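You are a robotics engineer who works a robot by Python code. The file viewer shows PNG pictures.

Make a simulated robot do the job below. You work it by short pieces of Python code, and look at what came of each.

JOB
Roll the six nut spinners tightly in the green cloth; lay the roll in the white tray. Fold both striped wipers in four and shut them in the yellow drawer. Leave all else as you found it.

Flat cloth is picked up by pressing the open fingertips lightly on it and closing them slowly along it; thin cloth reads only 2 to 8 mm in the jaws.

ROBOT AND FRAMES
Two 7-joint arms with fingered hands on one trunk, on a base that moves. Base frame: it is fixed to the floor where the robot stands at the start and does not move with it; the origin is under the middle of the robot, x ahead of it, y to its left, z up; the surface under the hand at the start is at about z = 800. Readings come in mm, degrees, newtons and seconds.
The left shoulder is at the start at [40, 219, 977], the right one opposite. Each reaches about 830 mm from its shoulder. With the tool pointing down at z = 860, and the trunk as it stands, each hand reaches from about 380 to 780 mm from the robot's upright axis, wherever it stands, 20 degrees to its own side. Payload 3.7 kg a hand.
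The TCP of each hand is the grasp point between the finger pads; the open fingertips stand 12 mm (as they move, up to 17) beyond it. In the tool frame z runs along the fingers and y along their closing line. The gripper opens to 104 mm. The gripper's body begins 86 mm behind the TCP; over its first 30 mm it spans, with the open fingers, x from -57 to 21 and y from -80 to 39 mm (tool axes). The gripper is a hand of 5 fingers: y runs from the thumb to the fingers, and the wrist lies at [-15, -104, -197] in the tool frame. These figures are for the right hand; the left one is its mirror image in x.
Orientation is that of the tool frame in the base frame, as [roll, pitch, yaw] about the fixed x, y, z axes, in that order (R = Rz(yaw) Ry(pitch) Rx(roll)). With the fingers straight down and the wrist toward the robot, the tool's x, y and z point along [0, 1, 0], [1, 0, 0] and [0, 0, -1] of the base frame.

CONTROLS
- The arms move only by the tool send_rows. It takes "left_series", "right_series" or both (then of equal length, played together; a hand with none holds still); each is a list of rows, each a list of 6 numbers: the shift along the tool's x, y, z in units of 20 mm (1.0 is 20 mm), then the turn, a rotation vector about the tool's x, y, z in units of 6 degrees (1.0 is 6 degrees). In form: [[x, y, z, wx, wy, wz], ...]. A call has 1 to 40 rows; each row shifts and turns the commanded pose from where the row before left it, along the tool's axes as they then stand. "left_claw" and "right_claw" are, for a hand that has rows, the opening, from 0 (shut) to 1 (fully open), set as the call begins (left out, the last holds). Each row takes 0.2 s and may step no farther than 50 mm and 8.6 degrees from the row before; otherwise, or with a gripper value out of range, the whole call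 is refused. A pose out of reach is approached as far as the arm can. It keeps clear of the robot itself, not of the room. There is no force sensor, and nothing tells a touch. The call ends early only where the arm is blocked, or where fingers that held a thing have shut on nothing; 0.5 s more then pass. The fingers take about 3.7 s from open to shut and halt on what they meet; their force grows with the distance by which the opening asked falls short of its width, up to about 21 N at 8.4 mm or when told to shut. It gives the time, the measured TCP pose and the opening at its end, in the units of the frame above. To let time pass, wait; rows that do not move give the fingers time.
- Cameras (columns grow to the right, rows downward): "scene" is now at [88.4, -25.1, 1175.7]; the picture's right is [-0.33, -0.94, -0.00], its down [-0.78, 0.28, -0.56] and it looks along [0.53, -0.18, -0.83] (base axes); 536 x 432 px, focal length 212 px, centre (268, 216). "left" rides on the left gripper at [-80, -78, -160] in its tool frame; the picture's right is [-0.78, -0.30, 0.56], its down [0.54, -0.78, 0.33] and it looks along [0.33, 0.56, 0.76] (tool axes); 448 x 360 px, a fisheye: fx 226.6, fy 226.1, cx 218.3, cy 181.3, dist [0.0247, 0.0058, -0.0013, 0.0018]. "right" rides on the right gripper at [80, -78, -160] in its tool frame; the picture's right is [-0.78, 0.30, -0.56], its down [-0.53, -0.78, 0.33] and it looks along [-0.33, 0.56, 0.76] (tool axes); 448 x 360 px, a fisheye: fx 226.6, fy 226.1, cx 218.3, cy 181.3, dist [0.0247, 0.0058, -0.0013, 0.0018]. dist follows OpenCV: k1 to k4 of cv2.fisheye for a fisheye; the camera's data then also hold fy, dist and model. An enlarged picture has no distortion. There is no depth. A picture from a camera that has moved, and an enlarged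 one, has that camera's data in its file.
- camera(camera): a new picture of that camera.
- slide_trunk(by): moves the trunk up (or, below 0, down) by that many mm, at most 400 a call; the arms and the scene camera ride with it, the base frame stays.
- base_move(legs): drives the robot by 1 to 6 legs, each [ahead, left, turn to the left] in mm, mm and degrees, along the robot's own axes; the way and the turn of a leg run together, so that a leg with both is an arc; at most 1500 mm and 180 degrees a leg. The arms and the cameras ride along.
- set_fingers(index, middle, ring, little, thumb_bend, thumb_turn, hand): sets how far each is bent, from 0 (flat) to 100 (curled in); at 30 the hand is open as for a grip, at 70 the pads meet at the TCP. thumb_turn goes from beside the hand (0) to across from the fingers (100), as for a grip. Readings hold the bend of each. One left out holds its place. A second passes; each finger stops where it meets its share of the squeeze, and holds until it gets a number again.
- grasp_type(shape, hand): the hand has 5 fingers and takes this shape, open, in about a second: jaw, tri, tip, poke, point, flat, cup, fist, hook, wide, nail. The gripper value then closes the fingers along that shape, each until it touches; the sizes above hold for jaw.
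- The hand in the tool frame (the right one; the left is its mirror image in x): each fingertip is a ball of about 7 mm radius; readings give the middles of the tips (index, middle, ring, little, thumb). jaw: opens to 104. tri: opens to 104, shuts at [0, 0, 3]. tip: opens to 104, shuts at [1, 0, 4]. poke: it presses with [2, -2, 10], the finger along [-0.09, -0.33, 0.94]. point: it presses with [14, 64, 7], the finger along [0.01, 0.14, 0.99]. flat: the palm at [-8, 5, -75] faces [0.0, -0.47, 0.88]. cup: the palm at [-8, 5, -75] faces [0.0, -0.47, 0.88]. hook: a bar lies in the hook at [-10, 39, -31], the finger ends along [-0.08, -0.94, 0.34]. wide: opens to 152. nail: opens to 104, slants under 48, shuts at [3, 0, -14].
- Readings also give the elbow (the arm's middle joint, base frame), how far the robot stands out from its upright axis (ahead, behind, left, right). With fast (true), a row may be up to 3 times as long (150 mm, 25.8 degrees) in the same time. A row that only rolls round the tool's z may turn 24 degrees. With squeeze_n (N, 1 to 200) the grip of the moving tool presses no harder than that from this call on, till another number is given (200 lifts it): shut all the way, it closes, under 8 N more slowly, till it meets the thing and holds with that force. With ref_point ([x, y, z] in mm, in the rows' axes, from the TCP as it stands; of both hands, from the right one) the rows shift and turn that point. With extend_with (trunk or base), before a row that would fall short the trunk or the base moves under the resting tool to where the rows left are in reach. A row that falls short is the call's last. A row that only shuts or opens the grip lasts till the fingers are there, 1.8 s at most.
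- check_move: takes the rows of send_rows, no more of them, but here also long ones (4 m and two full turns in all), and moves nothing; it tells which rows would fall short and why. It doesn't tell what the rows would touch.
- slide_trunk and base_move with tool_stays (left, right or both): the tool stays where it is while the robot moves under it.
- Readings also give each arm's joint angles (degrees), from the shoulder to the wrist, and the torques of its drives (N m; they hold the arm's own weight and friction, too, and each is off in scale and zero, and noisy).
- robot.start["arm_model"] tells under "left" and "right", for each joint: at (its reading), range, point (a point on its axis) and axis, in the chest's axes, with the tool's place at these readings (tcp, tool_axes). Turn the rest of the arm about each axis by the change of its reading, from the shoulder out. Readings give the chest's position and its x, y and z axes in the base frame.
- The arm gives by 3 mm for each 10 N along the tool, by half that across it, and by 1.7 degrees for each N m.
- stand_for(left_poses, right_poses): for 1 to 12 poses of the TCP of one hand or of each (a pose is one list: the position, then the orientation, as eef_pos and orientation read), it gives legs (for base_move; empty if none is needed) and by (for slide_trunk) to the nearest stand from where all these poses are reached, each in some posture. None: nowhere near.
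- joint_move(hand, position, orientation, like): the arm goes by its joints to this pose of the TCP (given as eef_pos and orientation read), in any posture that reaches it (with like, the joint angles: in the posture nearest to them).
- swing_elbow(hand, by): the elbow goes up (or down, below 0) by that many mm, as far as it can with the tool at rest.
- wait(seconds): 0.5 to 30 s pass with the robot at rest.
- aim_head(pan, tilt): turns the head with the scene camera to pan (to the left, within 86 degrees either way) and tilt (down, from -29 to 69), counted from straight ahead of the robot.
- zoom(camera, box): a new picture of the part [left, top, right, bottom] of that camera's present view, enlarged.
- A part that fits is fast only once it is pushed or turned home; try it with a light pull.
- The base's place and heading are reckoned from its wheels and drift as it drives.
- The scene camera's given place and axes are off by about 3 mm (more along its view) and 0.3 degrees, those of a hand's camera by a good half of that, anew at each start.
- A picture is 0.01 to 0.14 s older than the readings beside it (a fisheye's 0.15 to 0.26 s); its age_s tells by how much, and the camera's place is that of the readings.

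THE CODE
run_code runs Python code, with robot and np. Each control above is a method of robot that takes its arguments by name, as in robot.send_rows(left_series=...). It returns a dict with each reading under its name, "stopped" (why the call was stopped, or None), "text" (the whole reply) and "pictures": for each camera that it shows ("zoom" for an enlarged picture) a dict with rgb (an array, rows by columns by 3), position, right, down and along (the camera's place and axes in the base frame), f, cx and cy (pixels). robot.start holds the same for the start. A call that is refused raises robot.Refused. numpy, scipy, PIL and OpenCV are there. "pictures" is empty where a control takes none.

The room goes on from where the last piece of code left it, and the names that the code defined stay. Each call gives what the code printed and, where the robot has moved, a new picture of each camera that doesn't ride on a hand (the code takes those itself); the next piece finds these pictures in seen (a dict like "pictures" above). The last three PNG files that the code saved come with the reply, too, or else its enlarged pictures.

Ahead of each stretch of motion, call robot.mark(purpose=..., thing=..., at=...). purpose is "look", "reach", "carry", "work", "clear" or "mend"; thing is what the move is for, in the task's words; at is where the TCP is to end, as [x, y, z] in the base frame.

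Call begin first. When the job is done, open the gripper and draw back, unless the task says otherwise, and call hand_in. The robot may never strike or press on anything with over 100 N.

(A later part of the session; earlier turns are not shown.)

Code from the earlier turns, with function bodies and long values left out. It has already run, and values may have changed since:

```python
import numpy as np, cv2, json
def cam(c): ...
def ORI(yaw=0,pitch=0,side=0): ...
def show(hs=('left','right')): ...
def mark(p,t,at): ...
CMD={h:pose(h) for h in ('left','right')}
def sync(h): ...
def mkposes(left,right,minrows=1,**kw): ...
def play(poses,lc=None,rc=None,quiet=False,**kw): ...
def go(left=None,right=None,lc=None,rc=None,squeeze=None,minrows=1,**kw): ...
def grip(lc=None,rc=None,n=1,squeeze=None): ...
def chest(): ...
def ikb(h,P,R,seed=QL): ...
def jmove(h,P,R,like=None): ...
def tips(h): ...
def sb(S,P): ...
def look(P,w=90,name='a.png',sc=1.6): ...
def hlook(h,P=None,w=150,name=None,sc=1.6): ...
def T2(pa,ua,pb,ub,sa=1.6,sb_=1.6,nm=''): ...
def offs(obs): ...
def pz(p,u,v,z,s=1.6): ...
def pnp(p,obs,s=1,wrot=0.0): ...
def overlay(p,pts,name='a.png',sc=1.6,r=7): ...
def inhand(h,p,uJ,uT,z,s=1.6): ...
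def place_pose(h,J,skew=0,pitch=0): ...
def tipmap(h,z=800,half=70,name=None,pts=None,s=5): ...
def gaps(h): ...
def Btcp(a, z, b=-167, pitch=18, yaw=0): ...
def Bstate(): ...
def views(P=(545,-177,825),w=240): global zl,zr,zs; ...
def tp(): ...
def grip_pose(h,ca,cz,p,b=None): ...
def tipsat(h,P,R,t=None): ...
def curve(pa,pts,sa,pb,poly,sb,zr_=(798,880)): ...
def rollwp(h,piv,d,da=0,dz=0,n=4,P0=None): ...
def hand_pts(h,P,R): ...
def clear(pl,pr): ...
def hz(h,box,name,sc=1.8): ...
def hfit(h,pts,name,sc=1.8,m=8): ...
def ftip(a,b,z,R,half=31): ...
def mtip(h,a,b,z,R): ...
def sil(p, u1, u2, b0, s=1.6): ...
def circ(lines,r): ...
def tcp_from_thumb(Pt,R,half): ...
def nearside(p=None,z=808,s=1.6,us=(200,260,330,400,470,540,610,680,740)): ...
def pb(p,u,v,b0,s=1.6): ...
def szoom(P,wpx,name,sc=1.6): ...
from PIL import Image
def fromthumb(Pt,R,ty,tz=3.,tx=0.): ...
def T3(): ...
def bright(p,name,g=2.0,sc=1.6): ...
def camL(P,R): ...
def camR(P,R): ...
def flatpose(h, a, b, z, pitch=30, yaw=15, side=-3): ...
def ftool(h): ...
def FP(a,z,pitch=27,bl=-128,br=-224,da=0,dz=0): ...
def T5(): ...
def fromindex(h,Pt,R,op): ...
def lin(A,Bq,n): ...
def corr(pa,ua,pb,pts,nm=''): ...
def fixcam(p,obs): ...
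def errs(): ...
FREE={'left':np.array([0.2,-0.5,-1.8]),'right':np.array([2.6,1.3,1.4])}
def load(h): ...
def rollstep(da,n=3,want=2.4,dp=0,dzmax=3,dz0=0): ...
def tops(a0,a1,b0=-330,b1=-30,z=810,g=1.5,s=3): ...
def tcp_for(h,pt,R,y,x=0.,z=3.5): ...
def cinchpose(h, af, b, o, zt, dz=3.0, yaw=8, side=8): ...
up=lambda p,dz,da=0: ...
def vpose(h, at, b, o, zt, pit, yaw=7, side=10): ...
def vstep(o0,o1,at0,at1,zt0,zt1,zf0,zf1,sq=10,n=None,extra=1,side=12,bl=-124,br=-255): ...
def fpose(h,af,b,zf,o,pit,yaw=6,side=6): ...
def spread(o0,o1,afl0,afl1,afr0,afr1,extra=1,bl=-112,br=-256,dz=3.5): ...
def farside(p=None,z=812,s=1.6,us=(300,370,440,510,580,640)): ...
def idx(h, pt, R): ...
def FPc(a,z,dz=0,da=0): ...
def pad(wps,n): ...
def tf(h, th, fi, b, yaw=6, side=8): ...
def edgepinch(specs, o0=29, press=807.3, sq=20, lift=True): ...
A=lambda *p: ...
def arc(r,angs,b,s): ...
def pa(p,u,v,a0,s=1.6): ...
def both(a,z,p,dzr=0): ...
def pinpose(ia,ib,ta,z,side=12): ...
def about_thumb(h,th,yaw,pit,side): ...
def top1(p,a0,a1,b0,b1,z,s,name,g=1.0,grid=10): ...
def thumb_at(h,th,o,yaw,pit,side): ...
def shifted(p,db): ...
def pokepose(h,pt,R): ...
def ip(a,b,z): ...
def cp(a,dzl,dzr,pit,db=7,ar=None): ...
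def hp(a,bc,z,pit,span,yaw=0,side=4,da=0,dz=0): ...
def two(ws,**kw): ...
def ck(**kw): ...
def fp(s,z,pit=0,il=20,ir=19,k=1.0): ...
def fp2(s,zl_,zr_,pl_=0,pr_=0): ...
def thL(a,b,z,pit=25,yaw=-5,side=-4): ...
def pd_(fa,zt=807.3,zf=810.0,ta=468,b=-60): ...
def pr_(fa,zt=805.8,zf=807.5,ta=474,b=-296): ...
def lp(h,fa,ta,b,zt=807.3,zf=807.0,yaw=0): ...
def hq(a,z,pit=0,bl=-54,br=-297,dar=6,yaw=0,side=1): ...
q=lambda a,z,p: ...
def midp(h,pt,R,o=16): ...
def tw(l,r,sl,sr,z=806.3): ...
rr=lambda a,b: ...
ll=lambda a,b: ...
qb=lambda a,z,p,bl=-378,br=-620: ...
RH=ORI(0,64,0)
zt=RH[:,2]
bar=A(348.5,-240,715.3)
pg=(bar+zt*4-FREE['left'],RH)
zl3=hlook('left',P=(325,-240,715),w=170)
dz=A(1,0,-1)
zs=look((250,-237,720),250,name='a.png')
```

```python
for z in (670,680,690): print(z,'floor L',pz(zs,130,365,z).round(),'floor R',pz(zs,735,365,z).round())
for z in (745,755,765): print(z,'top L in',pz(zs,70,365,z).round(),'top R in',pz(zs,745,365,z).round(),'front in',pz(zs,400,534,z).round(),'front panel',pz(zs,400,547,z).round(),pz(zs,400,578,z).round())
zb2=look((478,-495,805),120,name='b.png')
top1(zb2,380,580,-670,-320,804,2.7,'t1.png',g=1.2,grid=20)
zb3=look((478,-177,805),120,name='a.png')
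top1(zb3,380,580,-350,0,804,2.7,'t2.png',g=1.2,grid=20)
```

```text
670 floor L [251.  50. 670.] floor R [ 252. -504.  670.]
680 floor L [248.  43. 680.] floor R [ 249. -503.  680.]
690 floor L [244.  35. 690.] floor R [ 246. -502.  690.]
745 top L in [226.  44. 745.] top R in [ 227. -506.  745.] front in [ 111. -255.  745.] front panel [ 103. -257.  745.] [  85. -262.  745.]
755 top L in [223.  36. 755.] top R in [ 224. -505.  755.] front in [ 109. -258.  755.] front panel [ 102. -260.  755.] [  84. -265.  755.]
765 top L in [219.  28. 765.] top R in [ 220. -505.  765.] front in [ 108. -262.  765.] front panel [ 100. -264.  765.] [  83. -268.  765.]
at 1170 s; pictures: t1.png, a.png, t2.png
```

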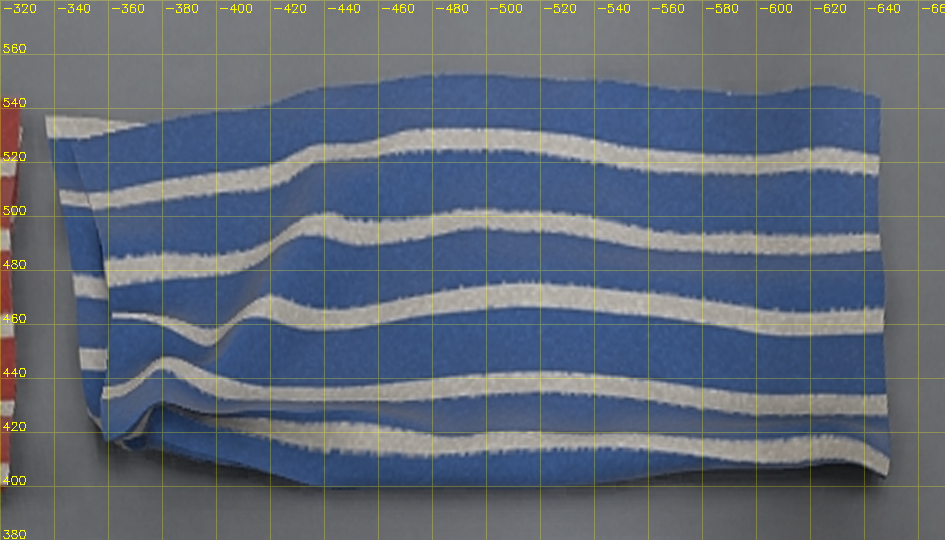

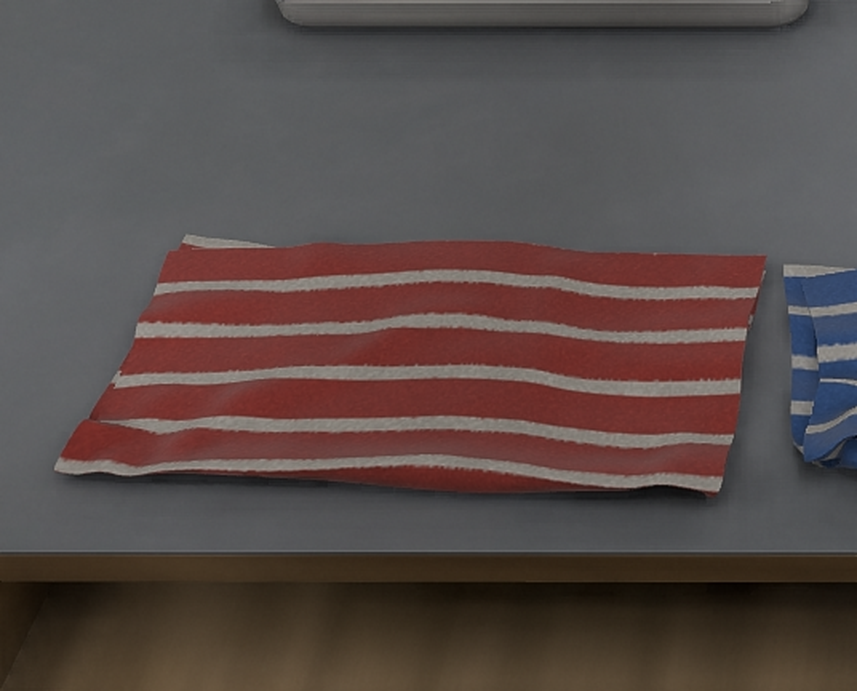

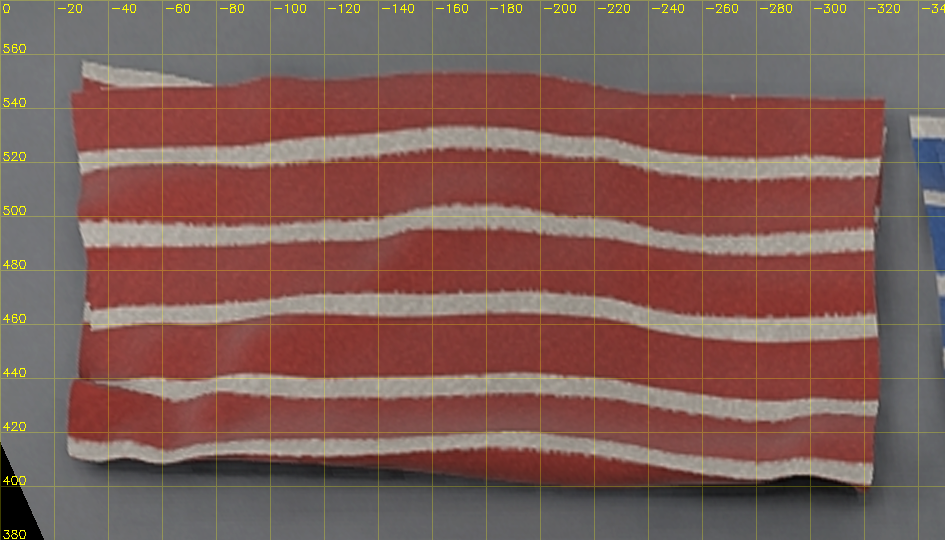

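```python
mark('clear','yellow drawer',(25,-240,730))
pc=CMD['left']
play({'left':[pc]*4},lc=34)
go(left=[(pc[0]+A(-28,0,8),RH)],minrows=2)
print(gaps('left')[0])
pLb=(A(425,-497,811.5),ORI(-90,0,0)); pRb=(A(516,-484,811),ORI(90,0,0))
print(clear(pLb,(pRb[0]+A(0,-10,0),pRb[1])))
L=[(A(40,-240,800),ORI(0,50,0)),(A(200,-290,860),ORI(-25,25,0)),(A(380,-430,890),ORI(-75,5,0)),up(pLb,45),up(pLb,28)]
Rr=[(A(400,-600,960),ORI(35,-5,0)),(A(490,-530,900),ORI(80,0,0)),up(pRb,45),up(pRb,28)]
ps=mkposes(L,Rr); print([round(clear(a,b)) for a,b in zip(ps['left'],ps['right'])]); ck(left=L,right=Rr)
```

```text
left 4 rows -> [  53.5 -240.1  712.5] [-0.1 64.   0. ] err [0.2 0.2 0.2] 0.1 open 33.9
left 2 rows -> [  25.2 -239.9  720. ] [-0.1 64.1  0. ] err [-0.1  0.4 -0.3] 0.2 open 33.9
[50.  49.6]
20.699580710945455
[478, 446, 410, 376, 345, 315, 287, 248, 211, 172, 136, 99, 59, 29, 17, 14]
16 left hand would fall short: row 5, 6, 7, 8, 9, 10, 11, 12, 13, 14, 15 (row 5: joint 4 at its end (1 is at the shoulder); short by 30.0 mm and 6.0 degrees; another posture of the arm reaches the last pose; with extend_with the robot looks for a place from which the rows are in reach)
at 1173 s; pictures: scene
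```

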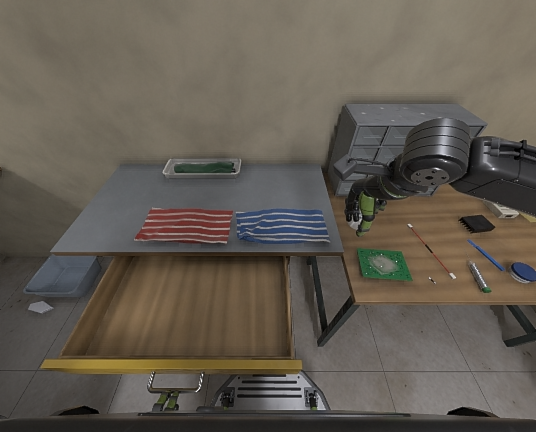

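```python
for L in ([(A(30,-240,790),ORI(0,64,0)),(A(120,-240,805),ORI(0,62,0)),(A(300,-270,835),ORI(-5,52,0)),(A(400,-370,880),ORI(-40,25,0)),(A(420,-470,875),ORI(-80,3,0)),up(pLb,28)],
          [(A(30,-240,790),ORI(0,64,0)),(A(120,-240,805),ORI(0,62,0)),(A(300,-300,835),ORI(-15,50,0)),(A(400,-430,875),ORI(-50,20,0)),up(pLb,28)]):
    ps=mkposes(L,Rr); print([round(clear(a,b)) for a,b in zip(ps['left'],ps['right'])]); ck(left=L,right=Rr)
    # lowest clearance over drawer front / table
    m=1e9
    for P,R in ps['left']:
        pts,r=hand_pts('left',P,R)
        for p,rr_ in zip(pts,r):
            if 80-rr_<p[0]<112+rr_: m=min(m,p[2]-rr_-768)
            if p[0]>370-rr_: m=min(m,p[2]-rr_-803)
    print('min height margin',m)
```

```text
[482, 457, 433, 409, 385, 363, 333, 300, 266, 230, 195, 160, 125, 93, 70, 49, 33, 12, 10, 12, 14]
21 every row is in reach
min height margin -10.479302369197057
[482, 457, 433, 408, 380, 354, 315, 277, 237, 198, 160, 123, 87, 54, 38, 24, 14, 29, 17, 14]
20 every row is in reach
min height margin -10.530977367489413
at 1173 s; pictures: scene
```

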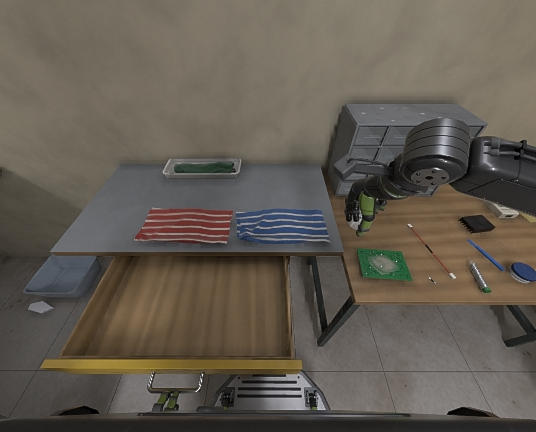

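```python
L=[(A(30,-240,808),ORI(0,66,0)),(A(120,-240,826),ORI(0,65,0)),(A(300,-290,850),ORI(-12,54,0)),(A(405,-420,880),ORI(-48,22,0)),up(pLb,30)]
Rr=[(A(400,-600,960),ORI(35,-5,0)),(A(490,-530,900),ORI(80,0,0)),up(pRb,45),up(pRb,30)]
ps=mkposes(L,Rr); cs=[round(clear(a,b)) for a,b in zip(ps['left'],ps['right'])]; t=ck(left=L,right=Rr)
m=1e9
for P,R in ps['left']:
    pts,r=hand_pts('left',P,R)
    for p,rr_ in zip(pts,r):
        if 80-rr_<p[0]<112+rr_: m=min(m,p[2]-rr_-768)
        if p[0]>370-rr_: m=min(m,p[2]-rr_-803)
print(min(cs),m)
if 'every row' in t and m>3 and min(cs)>5:
    mark('reach','blue striped wiper',pLb[0])
    go(left=L,right=Rr,lc=48,rc=48); show()
    zl=hlook('left',P=(450,-497,805),w=260); zr=hlook('right',P=(500,-487,805),w=260); zs=look((478,-495,820),130)
```

```text
21 every row is in reach
10 4.9014147832876915
left 21 rows -> [ 425.7 -496.9  841.6] [-89.8   0.1  -0.1] err [0.7 0.1 0.1] 0.2 open 48.0
right 21 rows -> [ 516.7 -483.9  841.1] [89.9  0.1 -0.1] err [0.7 0.1 0.1] 0.2 open 46.4
left [ 425.7 -496.9  841.6] [-89.8   0.1  -0.1] open 48.0 tri q [  84.   17. -101.   74.  114.  -47.  -45.] elb [ 268. -162. 1110.]
right [ 516.7 -483.9  841.1] [89.9  0.1 -0.1] open 46.4 tri q [ 74.  12. -74.  43. 104. -70. -67.] elb [ 265. -718. 1064.]
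t 1178.1 base [ -78.1 -454.2] 7.7 chest z 1147.0
at 1178 s; pictures: scene, l.png, r.png, a.png
```

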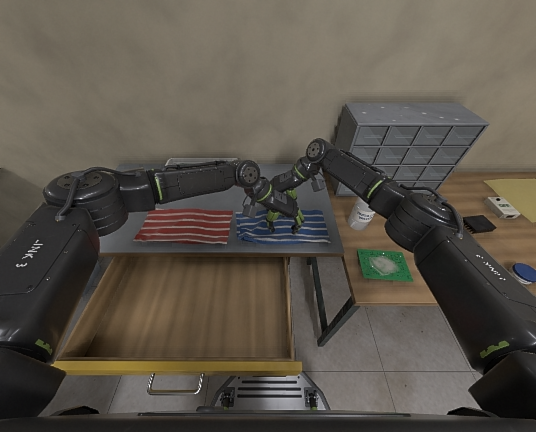

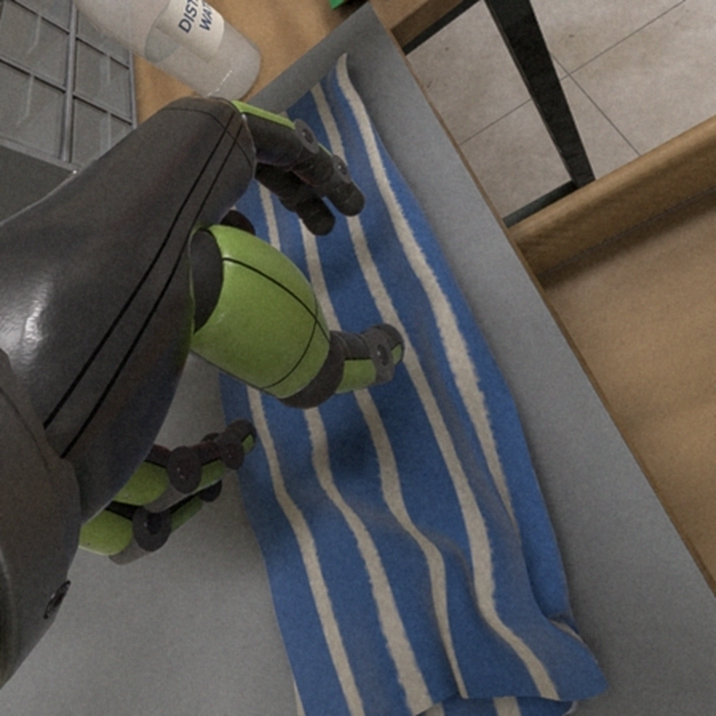

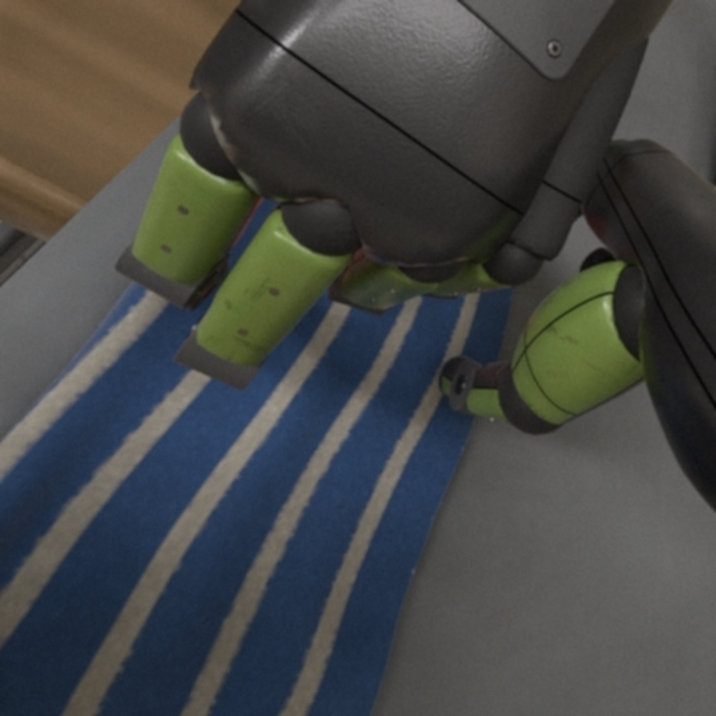

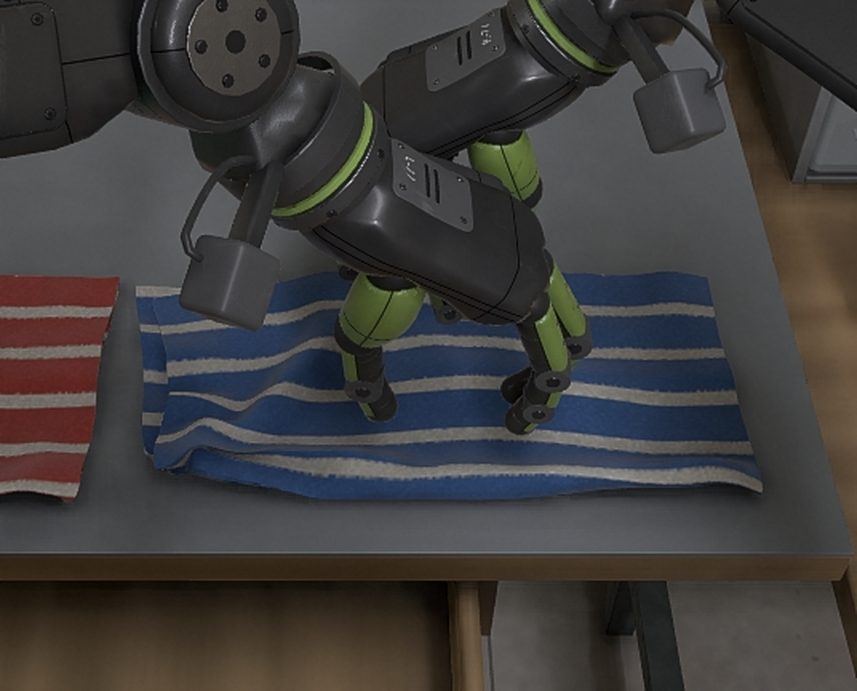

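```python
cL=cam('left'); cR=cam('right')
zl=hlook('left',P=(450,-470,805),w=330); zr=hlook('right',P=(490,-590,805),w=260)
top1(zl,380,580,-670,-320,804,2.7,'t1.png',g=1.2,grid=20); top1(zr,380,580,-670,-320,804,2.7,'t2.png',g=1.4,grid=20)
```

```text
at 1178 s; pictures: r.png, t1.png, t2.png
```

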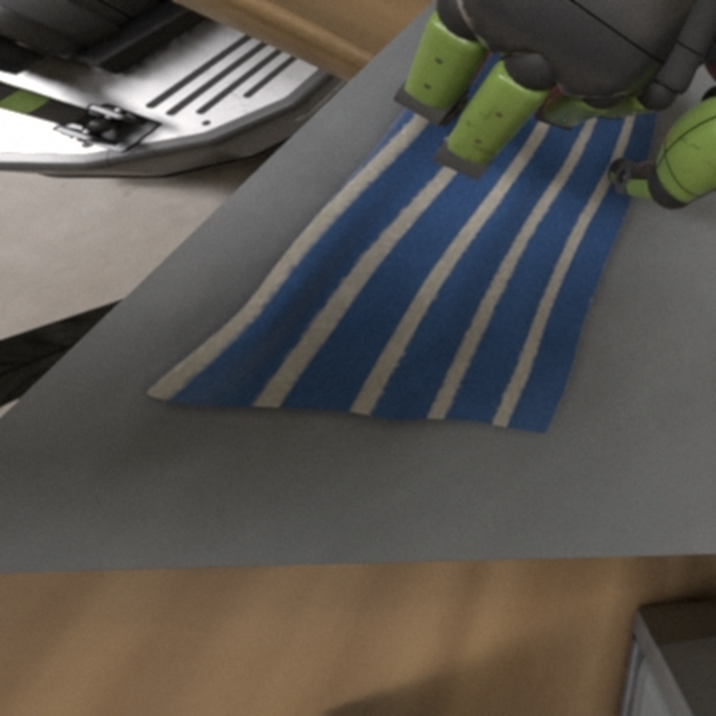

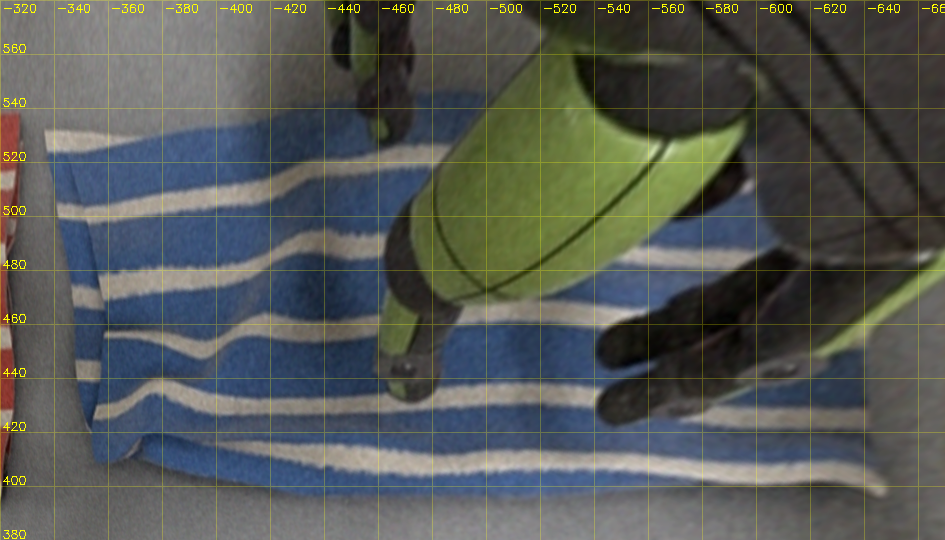

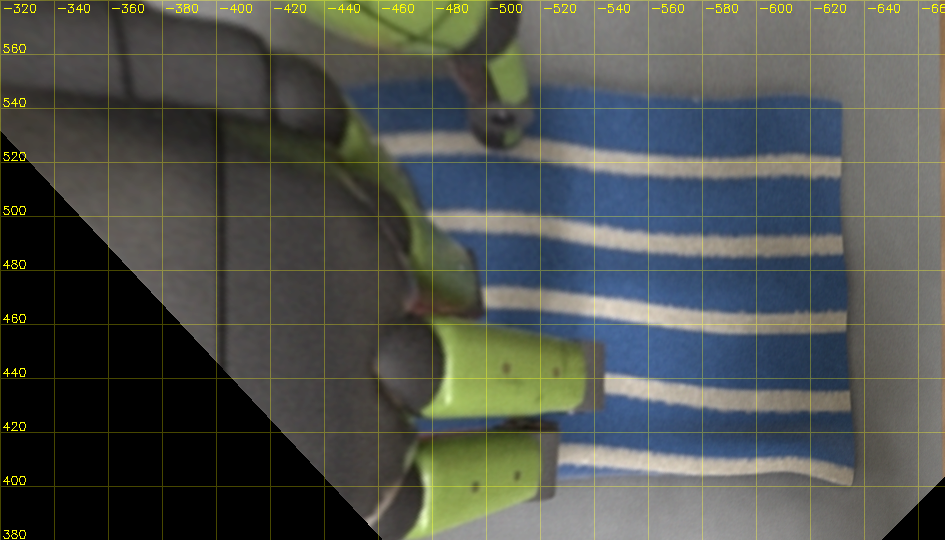

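```python
pLb=(A(421,-497,811),ORI(-90,0,0)); pRb=(A(515,-482,810.5),ORI(90,0,0))
go(left=[pLb],right=[pRb],minrows=3)
print(np.round(tips('left')[[0,1,4]],1),load('left')); print(np.round(tips('right')[[0,1,4]],1),load('right'))
```

```text
left 3 rows -> [ 421.7 -496.4  811.4] [-89.8   0.2  -0.1] err [0.7 0.6 0.4] 0.3 open 48.0
right 3 rows -> [ 515.2 -481.9  811.8] [89.9  0.2 -0.2] err [0.2 0.1 1.3] 0.3 open 46.8
[[ 413.3 -527.9  808.4]
 [ 430.5 -526.7  807.2]
 [ 421.5 -464.2  808.3]] [0.8779984  0.34800225 0.2       ]
[[ 507.6 -450.9  808.1]
 [ 524.8 -450.6  809.5]
 [ 515.3 -513.8  808.8]] [0.73750733 0.02205794 1.1       ]
at 1179 s; pictures: scene
```

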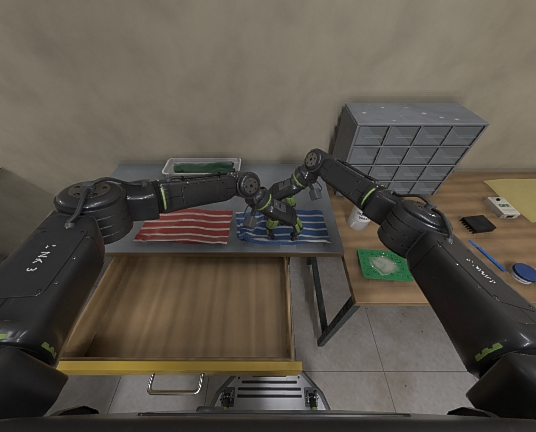

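```python
mark('work','blue striped wiper',pRb[0])
pLb=up(pLb,-2.2); pRb=up(pRb,-1.2)
go(left=[pLb],right=[pRb],minrows=1)
print(load('left'),load('right'))
play({'left':[pLb]*10,'right':[pRb]*10},lc=0,rc=0,squeeze_n=20)
print(gaps('left'),gaps('right'),load('left'),load('right'))
zl=hlook('left',P=(450,-497,812),w=170); zr=hlook('right',P=(490,-490,812),w=170); zs=look((478,-495,815),100)
```

```text
left 1 rows -> [ 421.5 -496.6  810.9] [-89.9   0.1   0. ] err [0.5 0.4 2.1] 0.2 open 48.4
right 1 rows -> [ 515.5 -481.5  812. ] [89.9  0.3 -0.3] err [0.5 0.5 2.7] 0.4 open 47.2
[0.73895202 0.06398446 1.9       ] [0.98897581 0.39187357 2.5       ]
left 10 rows -> [ 422.2 -496.7  811.8] [-89.9   0.2   0. ] err [1.2 0.3 3. ] 0.2 open 0.0
right 10 rows -> [ 515.3 -481.2  813.2] [89.9  0.2 -0.2] err [0.3 0.8 3.9] 0.3 open 0.0
(array([17.6, 18.4]), [[-8.2, 1.1, 4.2], [11.2, 3.6, 4.5], [2.7, -12.7, 4.2]]) (array([14.8, 15. ]), [[11.3, 0.2, 4.8], [-6.9, 2.1, 4.3], [1.2, -10.5, 3.5]]) [ 1.43272184 -0.02920048  2.8       ] [0.83069227 0.71582777 3.7       ]
at 1184 s; pictures: scene, l.png, r.png, a.png
```

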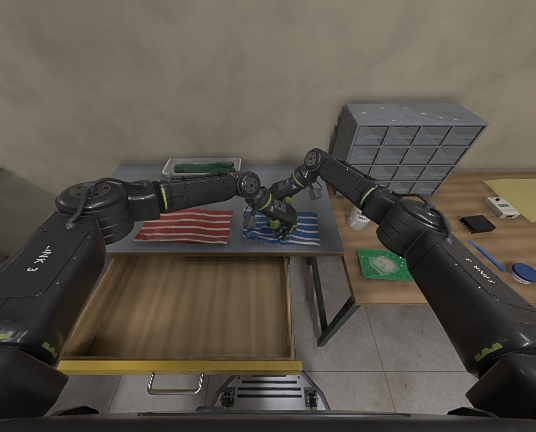

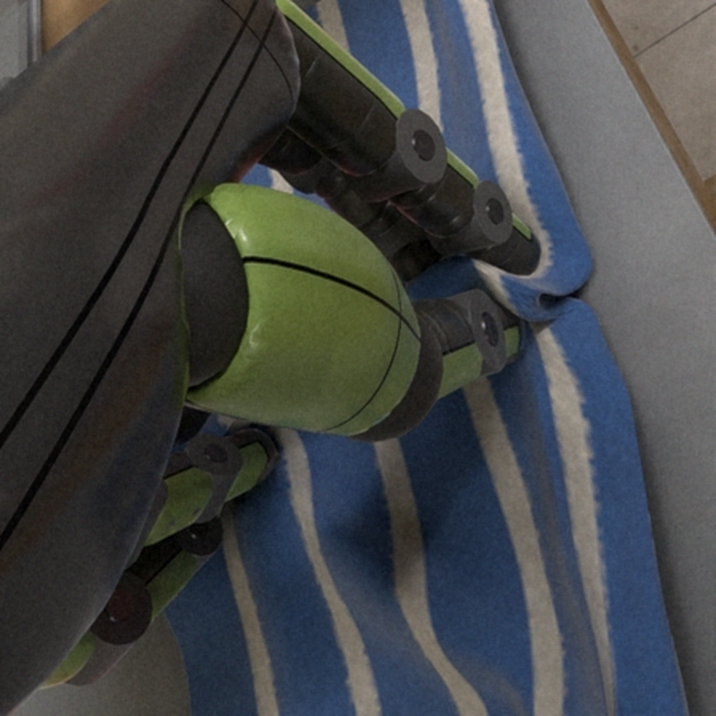

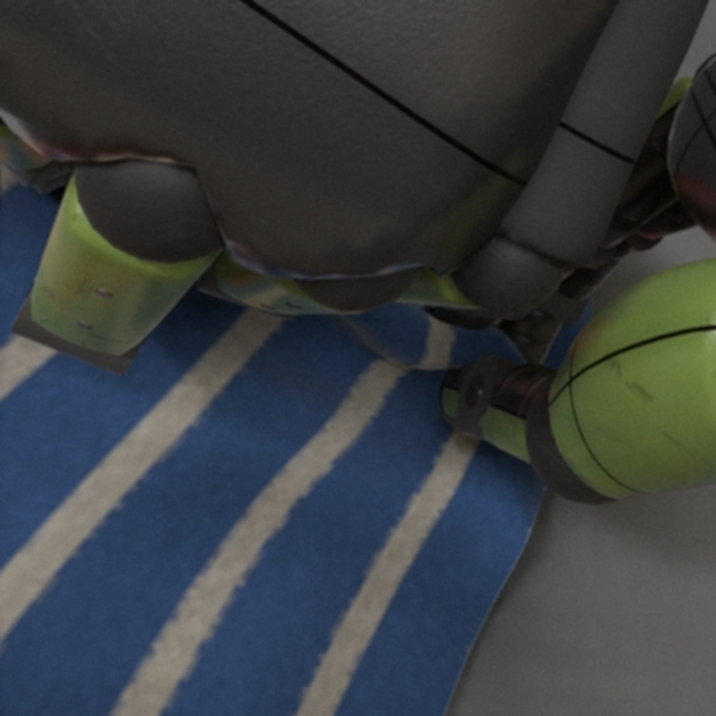

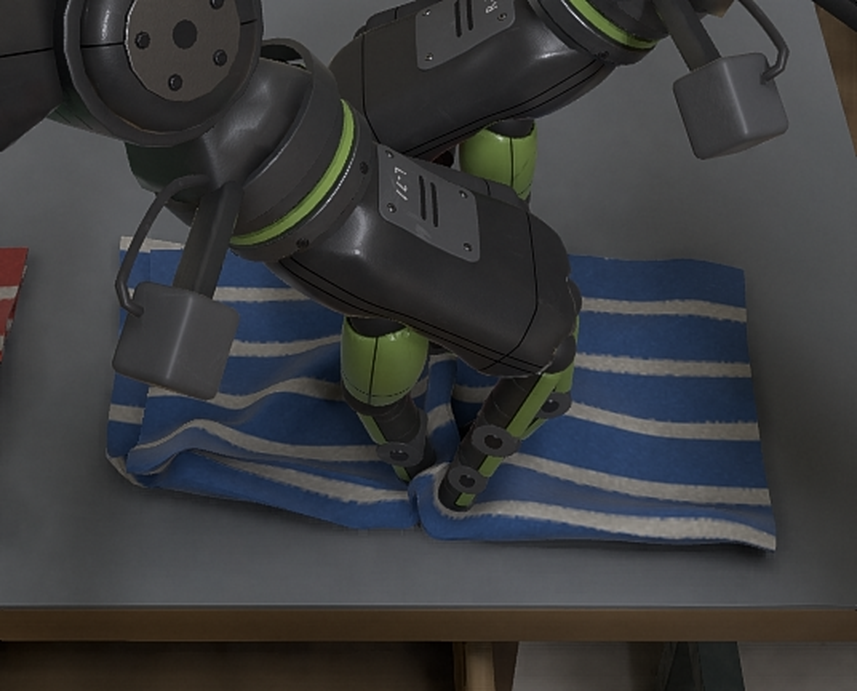

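```python
mark('carry','blue striped wiper',(500,-482,890))
def hx(a,b,z,pit=0,sep=95,dr=15,sl=0,sr=0): return (A(a,b,z),ORI(-90,pit,sl)),(A(a+sep,b+dr,z),ORI(90,-pit,sr))
go(**two([hx(421,-497,830,sep=94),hx(412,-497,895)]),minrows=7)
print(gaps('left')[0],gaps('right')[0],load('left'),load('right'))
zl=hlook('left',P=(450,-470,840),w=260); zr=hlook('right',P=(490,-520,840),w=260); zs=look((460,-495,845),120)
```

```text
left 7 rows -> [ 412.9 -496.9  895.8] [-89.8   0.2  -0.1] err [0.9 0.1 0.8] 0.3 open 0.0
right 7 rows -> [ 506.3 -481.3  895.3] [89.9  0.1 -0.1] err [-0.7  0.7  0.3] 0.2 open 0.0
[17.6 18.4] [16.9 15.6] [ 1.12823429 -0.19202381  0.6       ] [-0.16315323  0.61217801  0.1       ]
at 1186 s; pictures: scene, l.png, r.png, a.png
```

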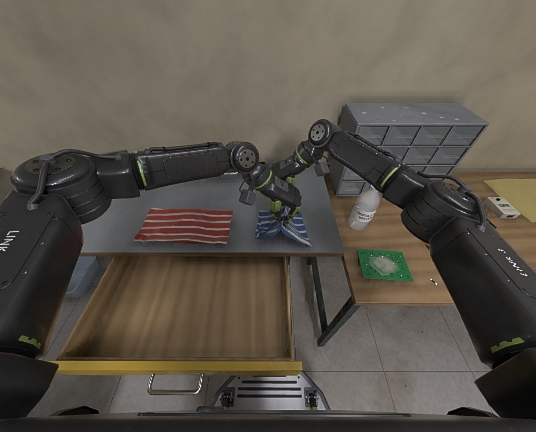

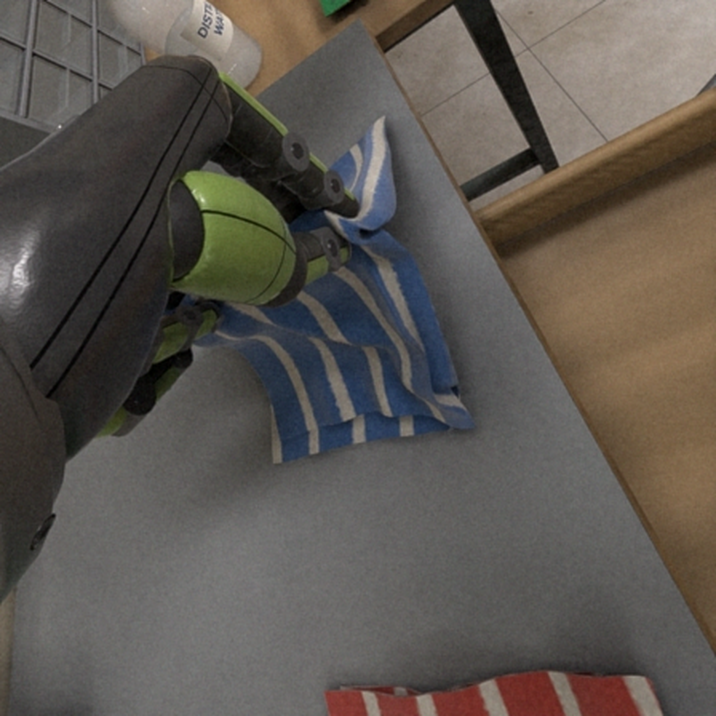

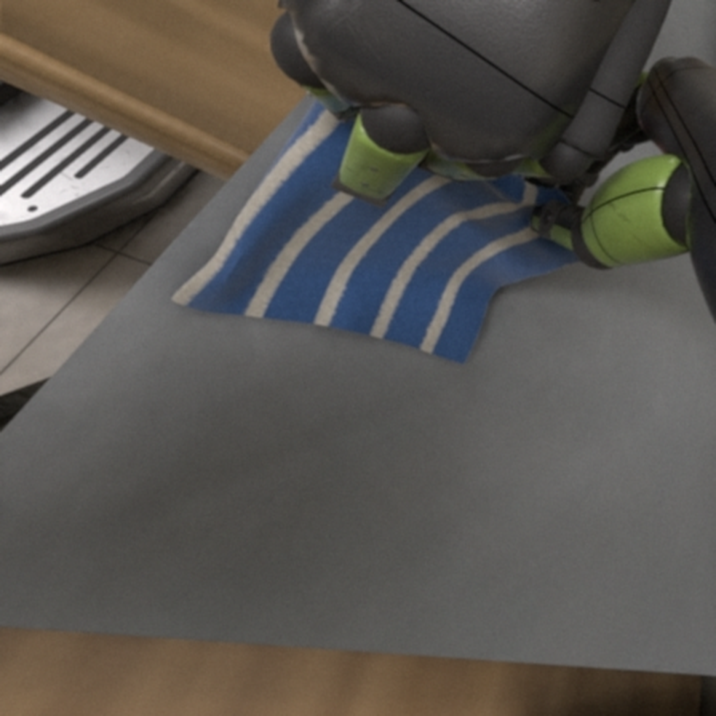

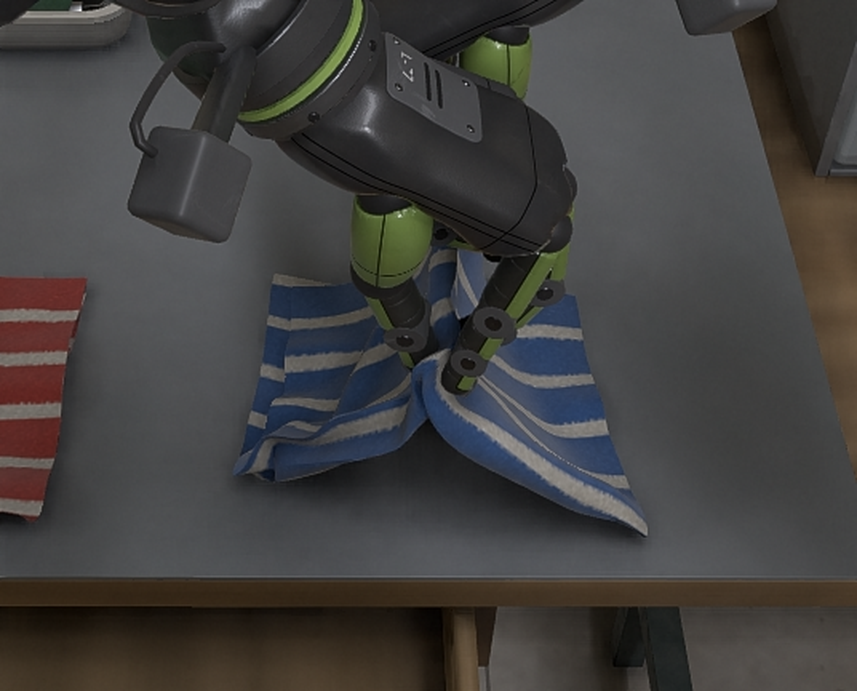

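```python
ws=[hx(402,-495,965),hx(370,-488,972),hx(225,-455,962),hx(190,-448,880)]
t=ck(**two(ws))
if 'every row' in t:
    mark('carry','blue striped wiper',ws[-1][1][0])
    go(**two(ws),minrows=14)
    print(gaps('left')[0],gaps('right')[0],load('left'),load('right')); show()
    zl=hlook('left',P=(230,-440,780),w=260); zr=hlook('right',P=(250,-470,780),w=260); zs=look((240,-440,790),140)
```

```text
8 every row is in reach
left 14 rows -> [ 190.1 -446.8  880.5] [-90.    0.1  -0.2] err [0.1 1.2 0.5] 0.2 open 0.0
right 14 rows -> [ 283.5 -432.9  880.2] [89.9  0.1  0.2] err [-1.5  0.1  0.2] 0.2 open 0.0
[17.6 18.4] [16.9 15.6] [0.31546854 0.91507565 0.3       ] [-1.00400531e+00  7.78363060e-03  4.54636329e-14]
left [ 190.1 -446.8  880.5] [-90.    0.1  -0.2] open 0.0 tri q [  99.   35. -115.  134.   71.  -34.   16.] elb [ 230.  -67. 1179.]
right [ 283.5 -432.9  880.2] [89.9  0.1  0.2] open 0.0 tri q [ 74.  32. -85. 114.  83. -56. -11.] elb [ 231. -824. 1072.]
t 1189.3 base [ -78.1 -454.2] 7.7 chest z 1146.2
at 1190 s; pictures: scene, l.png, r.png, a.png
```

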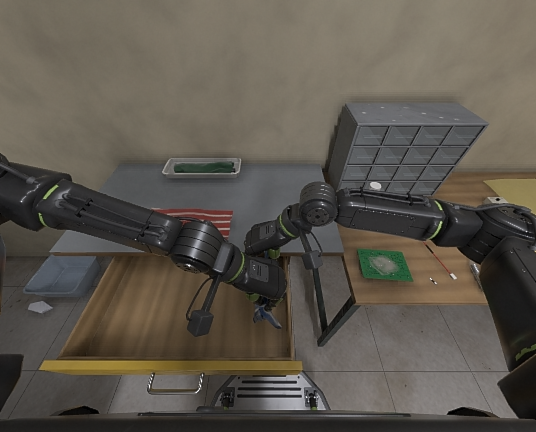

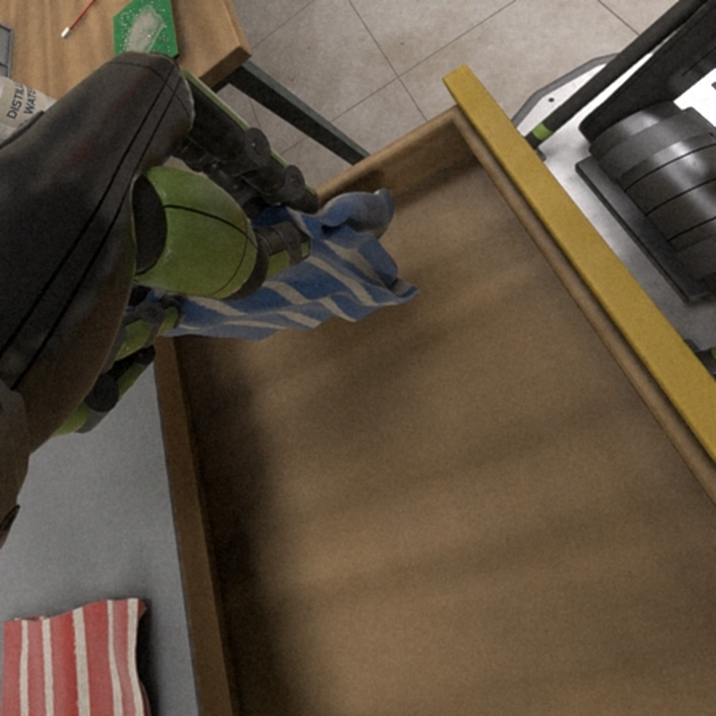

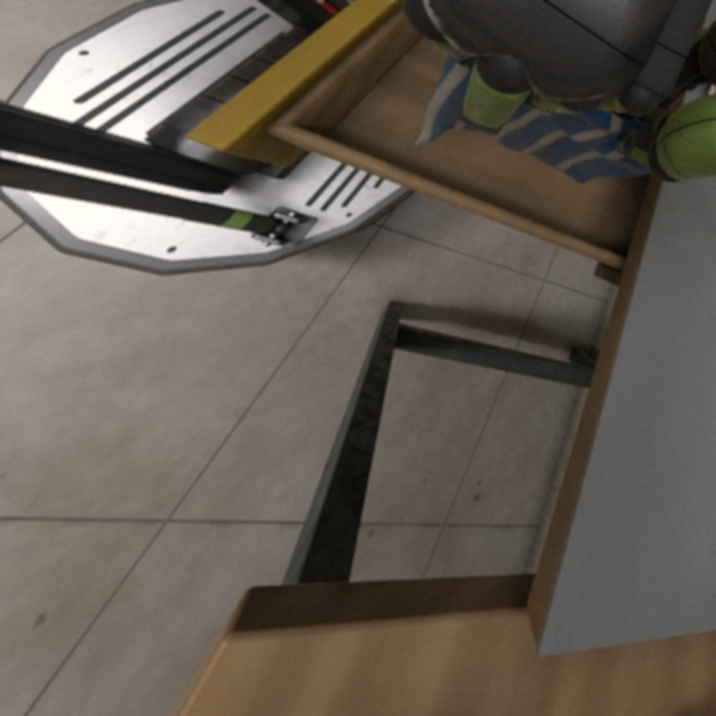

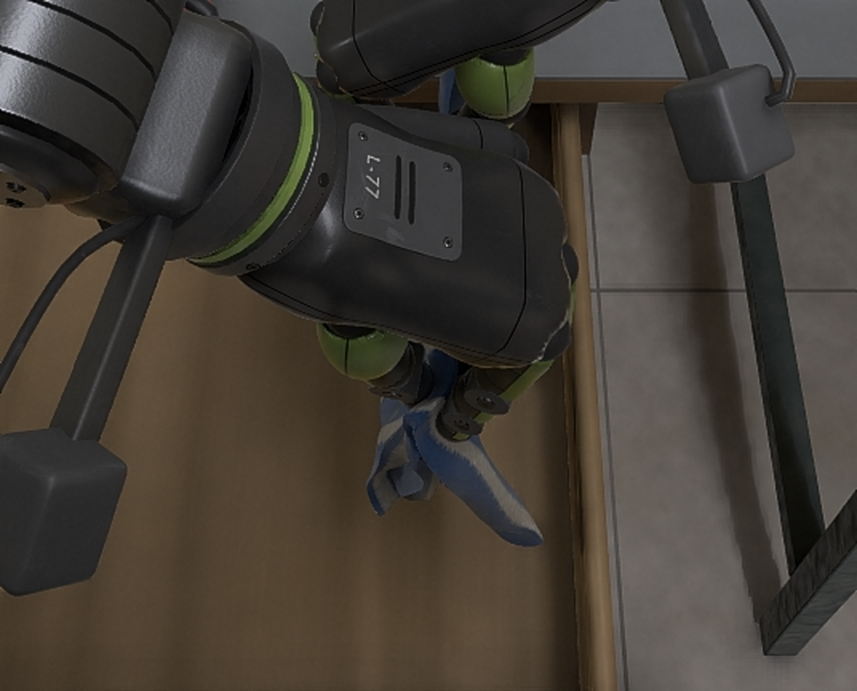

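```python
zc1=hlook('left',P=(108,-503,720),w=80,name='l.png'); zc2=hlook('right',P=(108,-490,720),w=80,name='r.png')
zc3=look((110,-490,730),40,name='a.png')
for n in ('l.png','r.png','a.png'):
    im=np.array(Image.open(n).convert('RGB')).astype(float); Image.fromarray((255*np.clip(im*1.7/255,0,1)).astype(np.uint8)).save(n)
```

```text
at 1190 s; pictures: l.png, r.png, a.png
```

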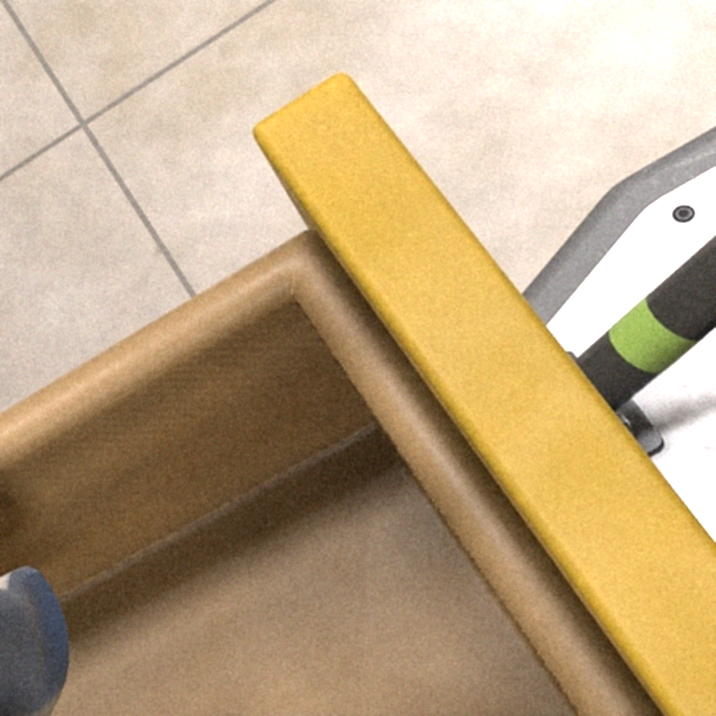

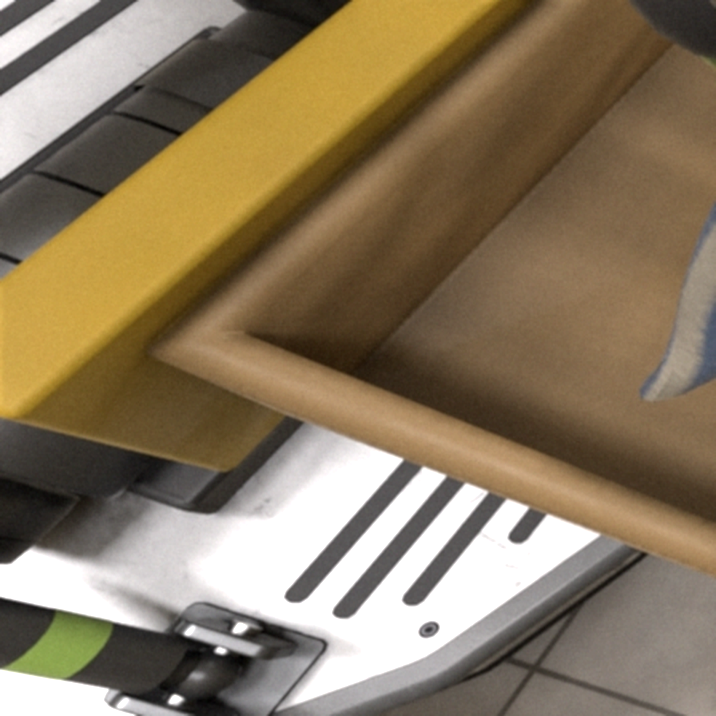

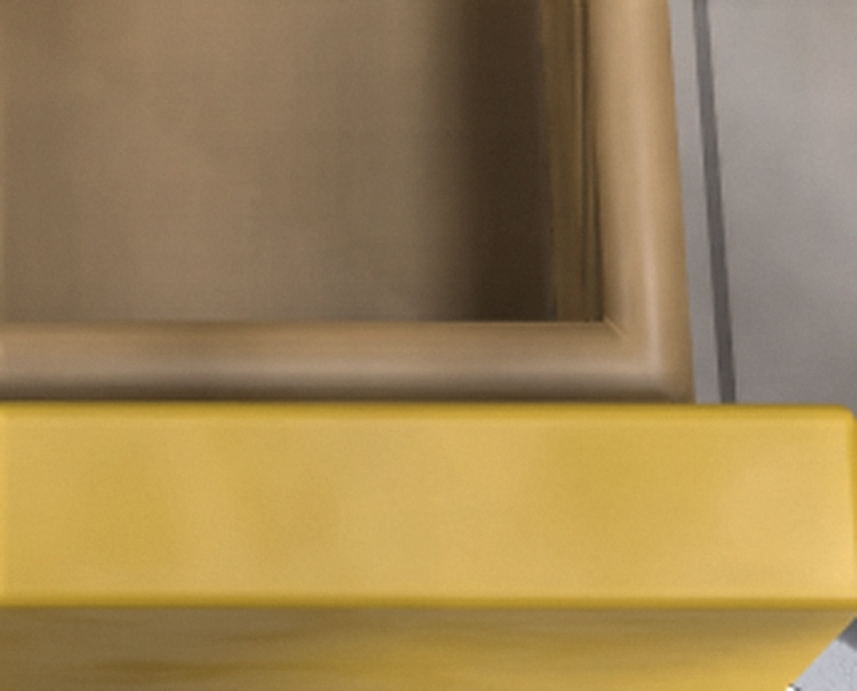

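```python
zc2s=shifted(zc2,-13)
c=T2(zc1,(296,292),zc2s,(240,333),nm='inner top corner l/r')
c2=T2(zc1,(296,292),zc3,(607,322),nm='inner top corner l/s')
c3=T2(zc2s,(240,333),zc3,(607,322),nm='inner top corner r/s')
print('floor from left',[pb(zc1,u,v,c[1]).round(1) for u,v in [(370,428),(200,522),(70,598)]])
print('floor from right',[pa(zc2s,u,v,c[0]).round(1) for u,v in [(365,365),(500,222),(660,58)]])
print('floor R from scene',pz(zc3,552,250,680).round(1), 'rim',pz(zc3,600,250,740).round(1))
```

```text
inner top corner l/r [ 106.8 -507.7  745.2] [0.8 0.8]
inner top corner l/s [ 109.  -506.1  749.1] [1.6 1.6]
inner top corner r/s [ 109.4 -507.4  754. ] [1.2 1.2]
floor from left [array([ 110.1, -507.7,  667.6]), array([ 150.5, -507.7,  668.2]), array([ 184.4, -507.7,  666.4])]
floor from right [array([ 106.8, -500.2,  671.7]), array([ 106.8, -455. ,  675.6]), array([ 106.8, -390.5,  677.2])]
floor R from scene [ 128.1 -506.4  680. ] rim [ 118.8 -507.2  740. ]
at 1190 s; pictures: none, as the robot has not moved
```

```python
ws=[hx(190,-450,828),hx(190,-425,795,2),hx(190,-365,742,7),hx(190,-305,708,12),hx(190,-268,696,14)]
ps=mkposes(**two(ws)); print([round(clear(a,(b[0]+A(0,-13,0),b[1]))) for a,b in zip(ps['left'],ps['right'])])
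t=ck(**two(ws))
if 'every row' in t:
    mark('carry','blue striped wiper',ws[-1][1][0])
    go(**two(ws),minrows=15)
    print(gaps('left')[0],gaps('right')[0],load('left'),load('right')); show()
    zl=hlook('left',P=(230,-340,680),w=220); zr=hlook('right',P=(240,-340,680),w=260); zs=look((240,-340,680),110)
```

```text
[21, 21, 21, 22, 22, 22, 22]
7 every row is in reach
left 15 rows -> [ 189.9 -268.   700.2] [-90.3  14.3   0.2] err [-0.1  0.   4.2] 0.4 open 0.0
right 15 rows -> [ 283.4 -251.4  698. ] [ 90.  -14.3   0.3] err [-1.6  1.6  2. ] 0.4 open 0.0
[17.6 18.4] [16.9 15.6] [ 0.11817579 -0.26713699  4.        ] [-1.13920037  1.54147671  1.8       ]
left [ 189.9 -268.   700.2] [-90.3  14.3   0.2] open 0.0 tri q [  84.   57. -147.  109.   10.   20.   31.] elb [ 141.   26. 1113.]
right [ 283.4 -251.4  698. ] [ 90.  -14.3   0.3] open 0.0 tri q [ 58. -14. -93.  59.  67. -56. -16.] elb [ 217. -579.  985.]
t 1193.4 base [ -78.1 -454.2] 7.7 chest z 1146.9
at 1193 s; pictures: scene, l.png, r.png, a.png
```

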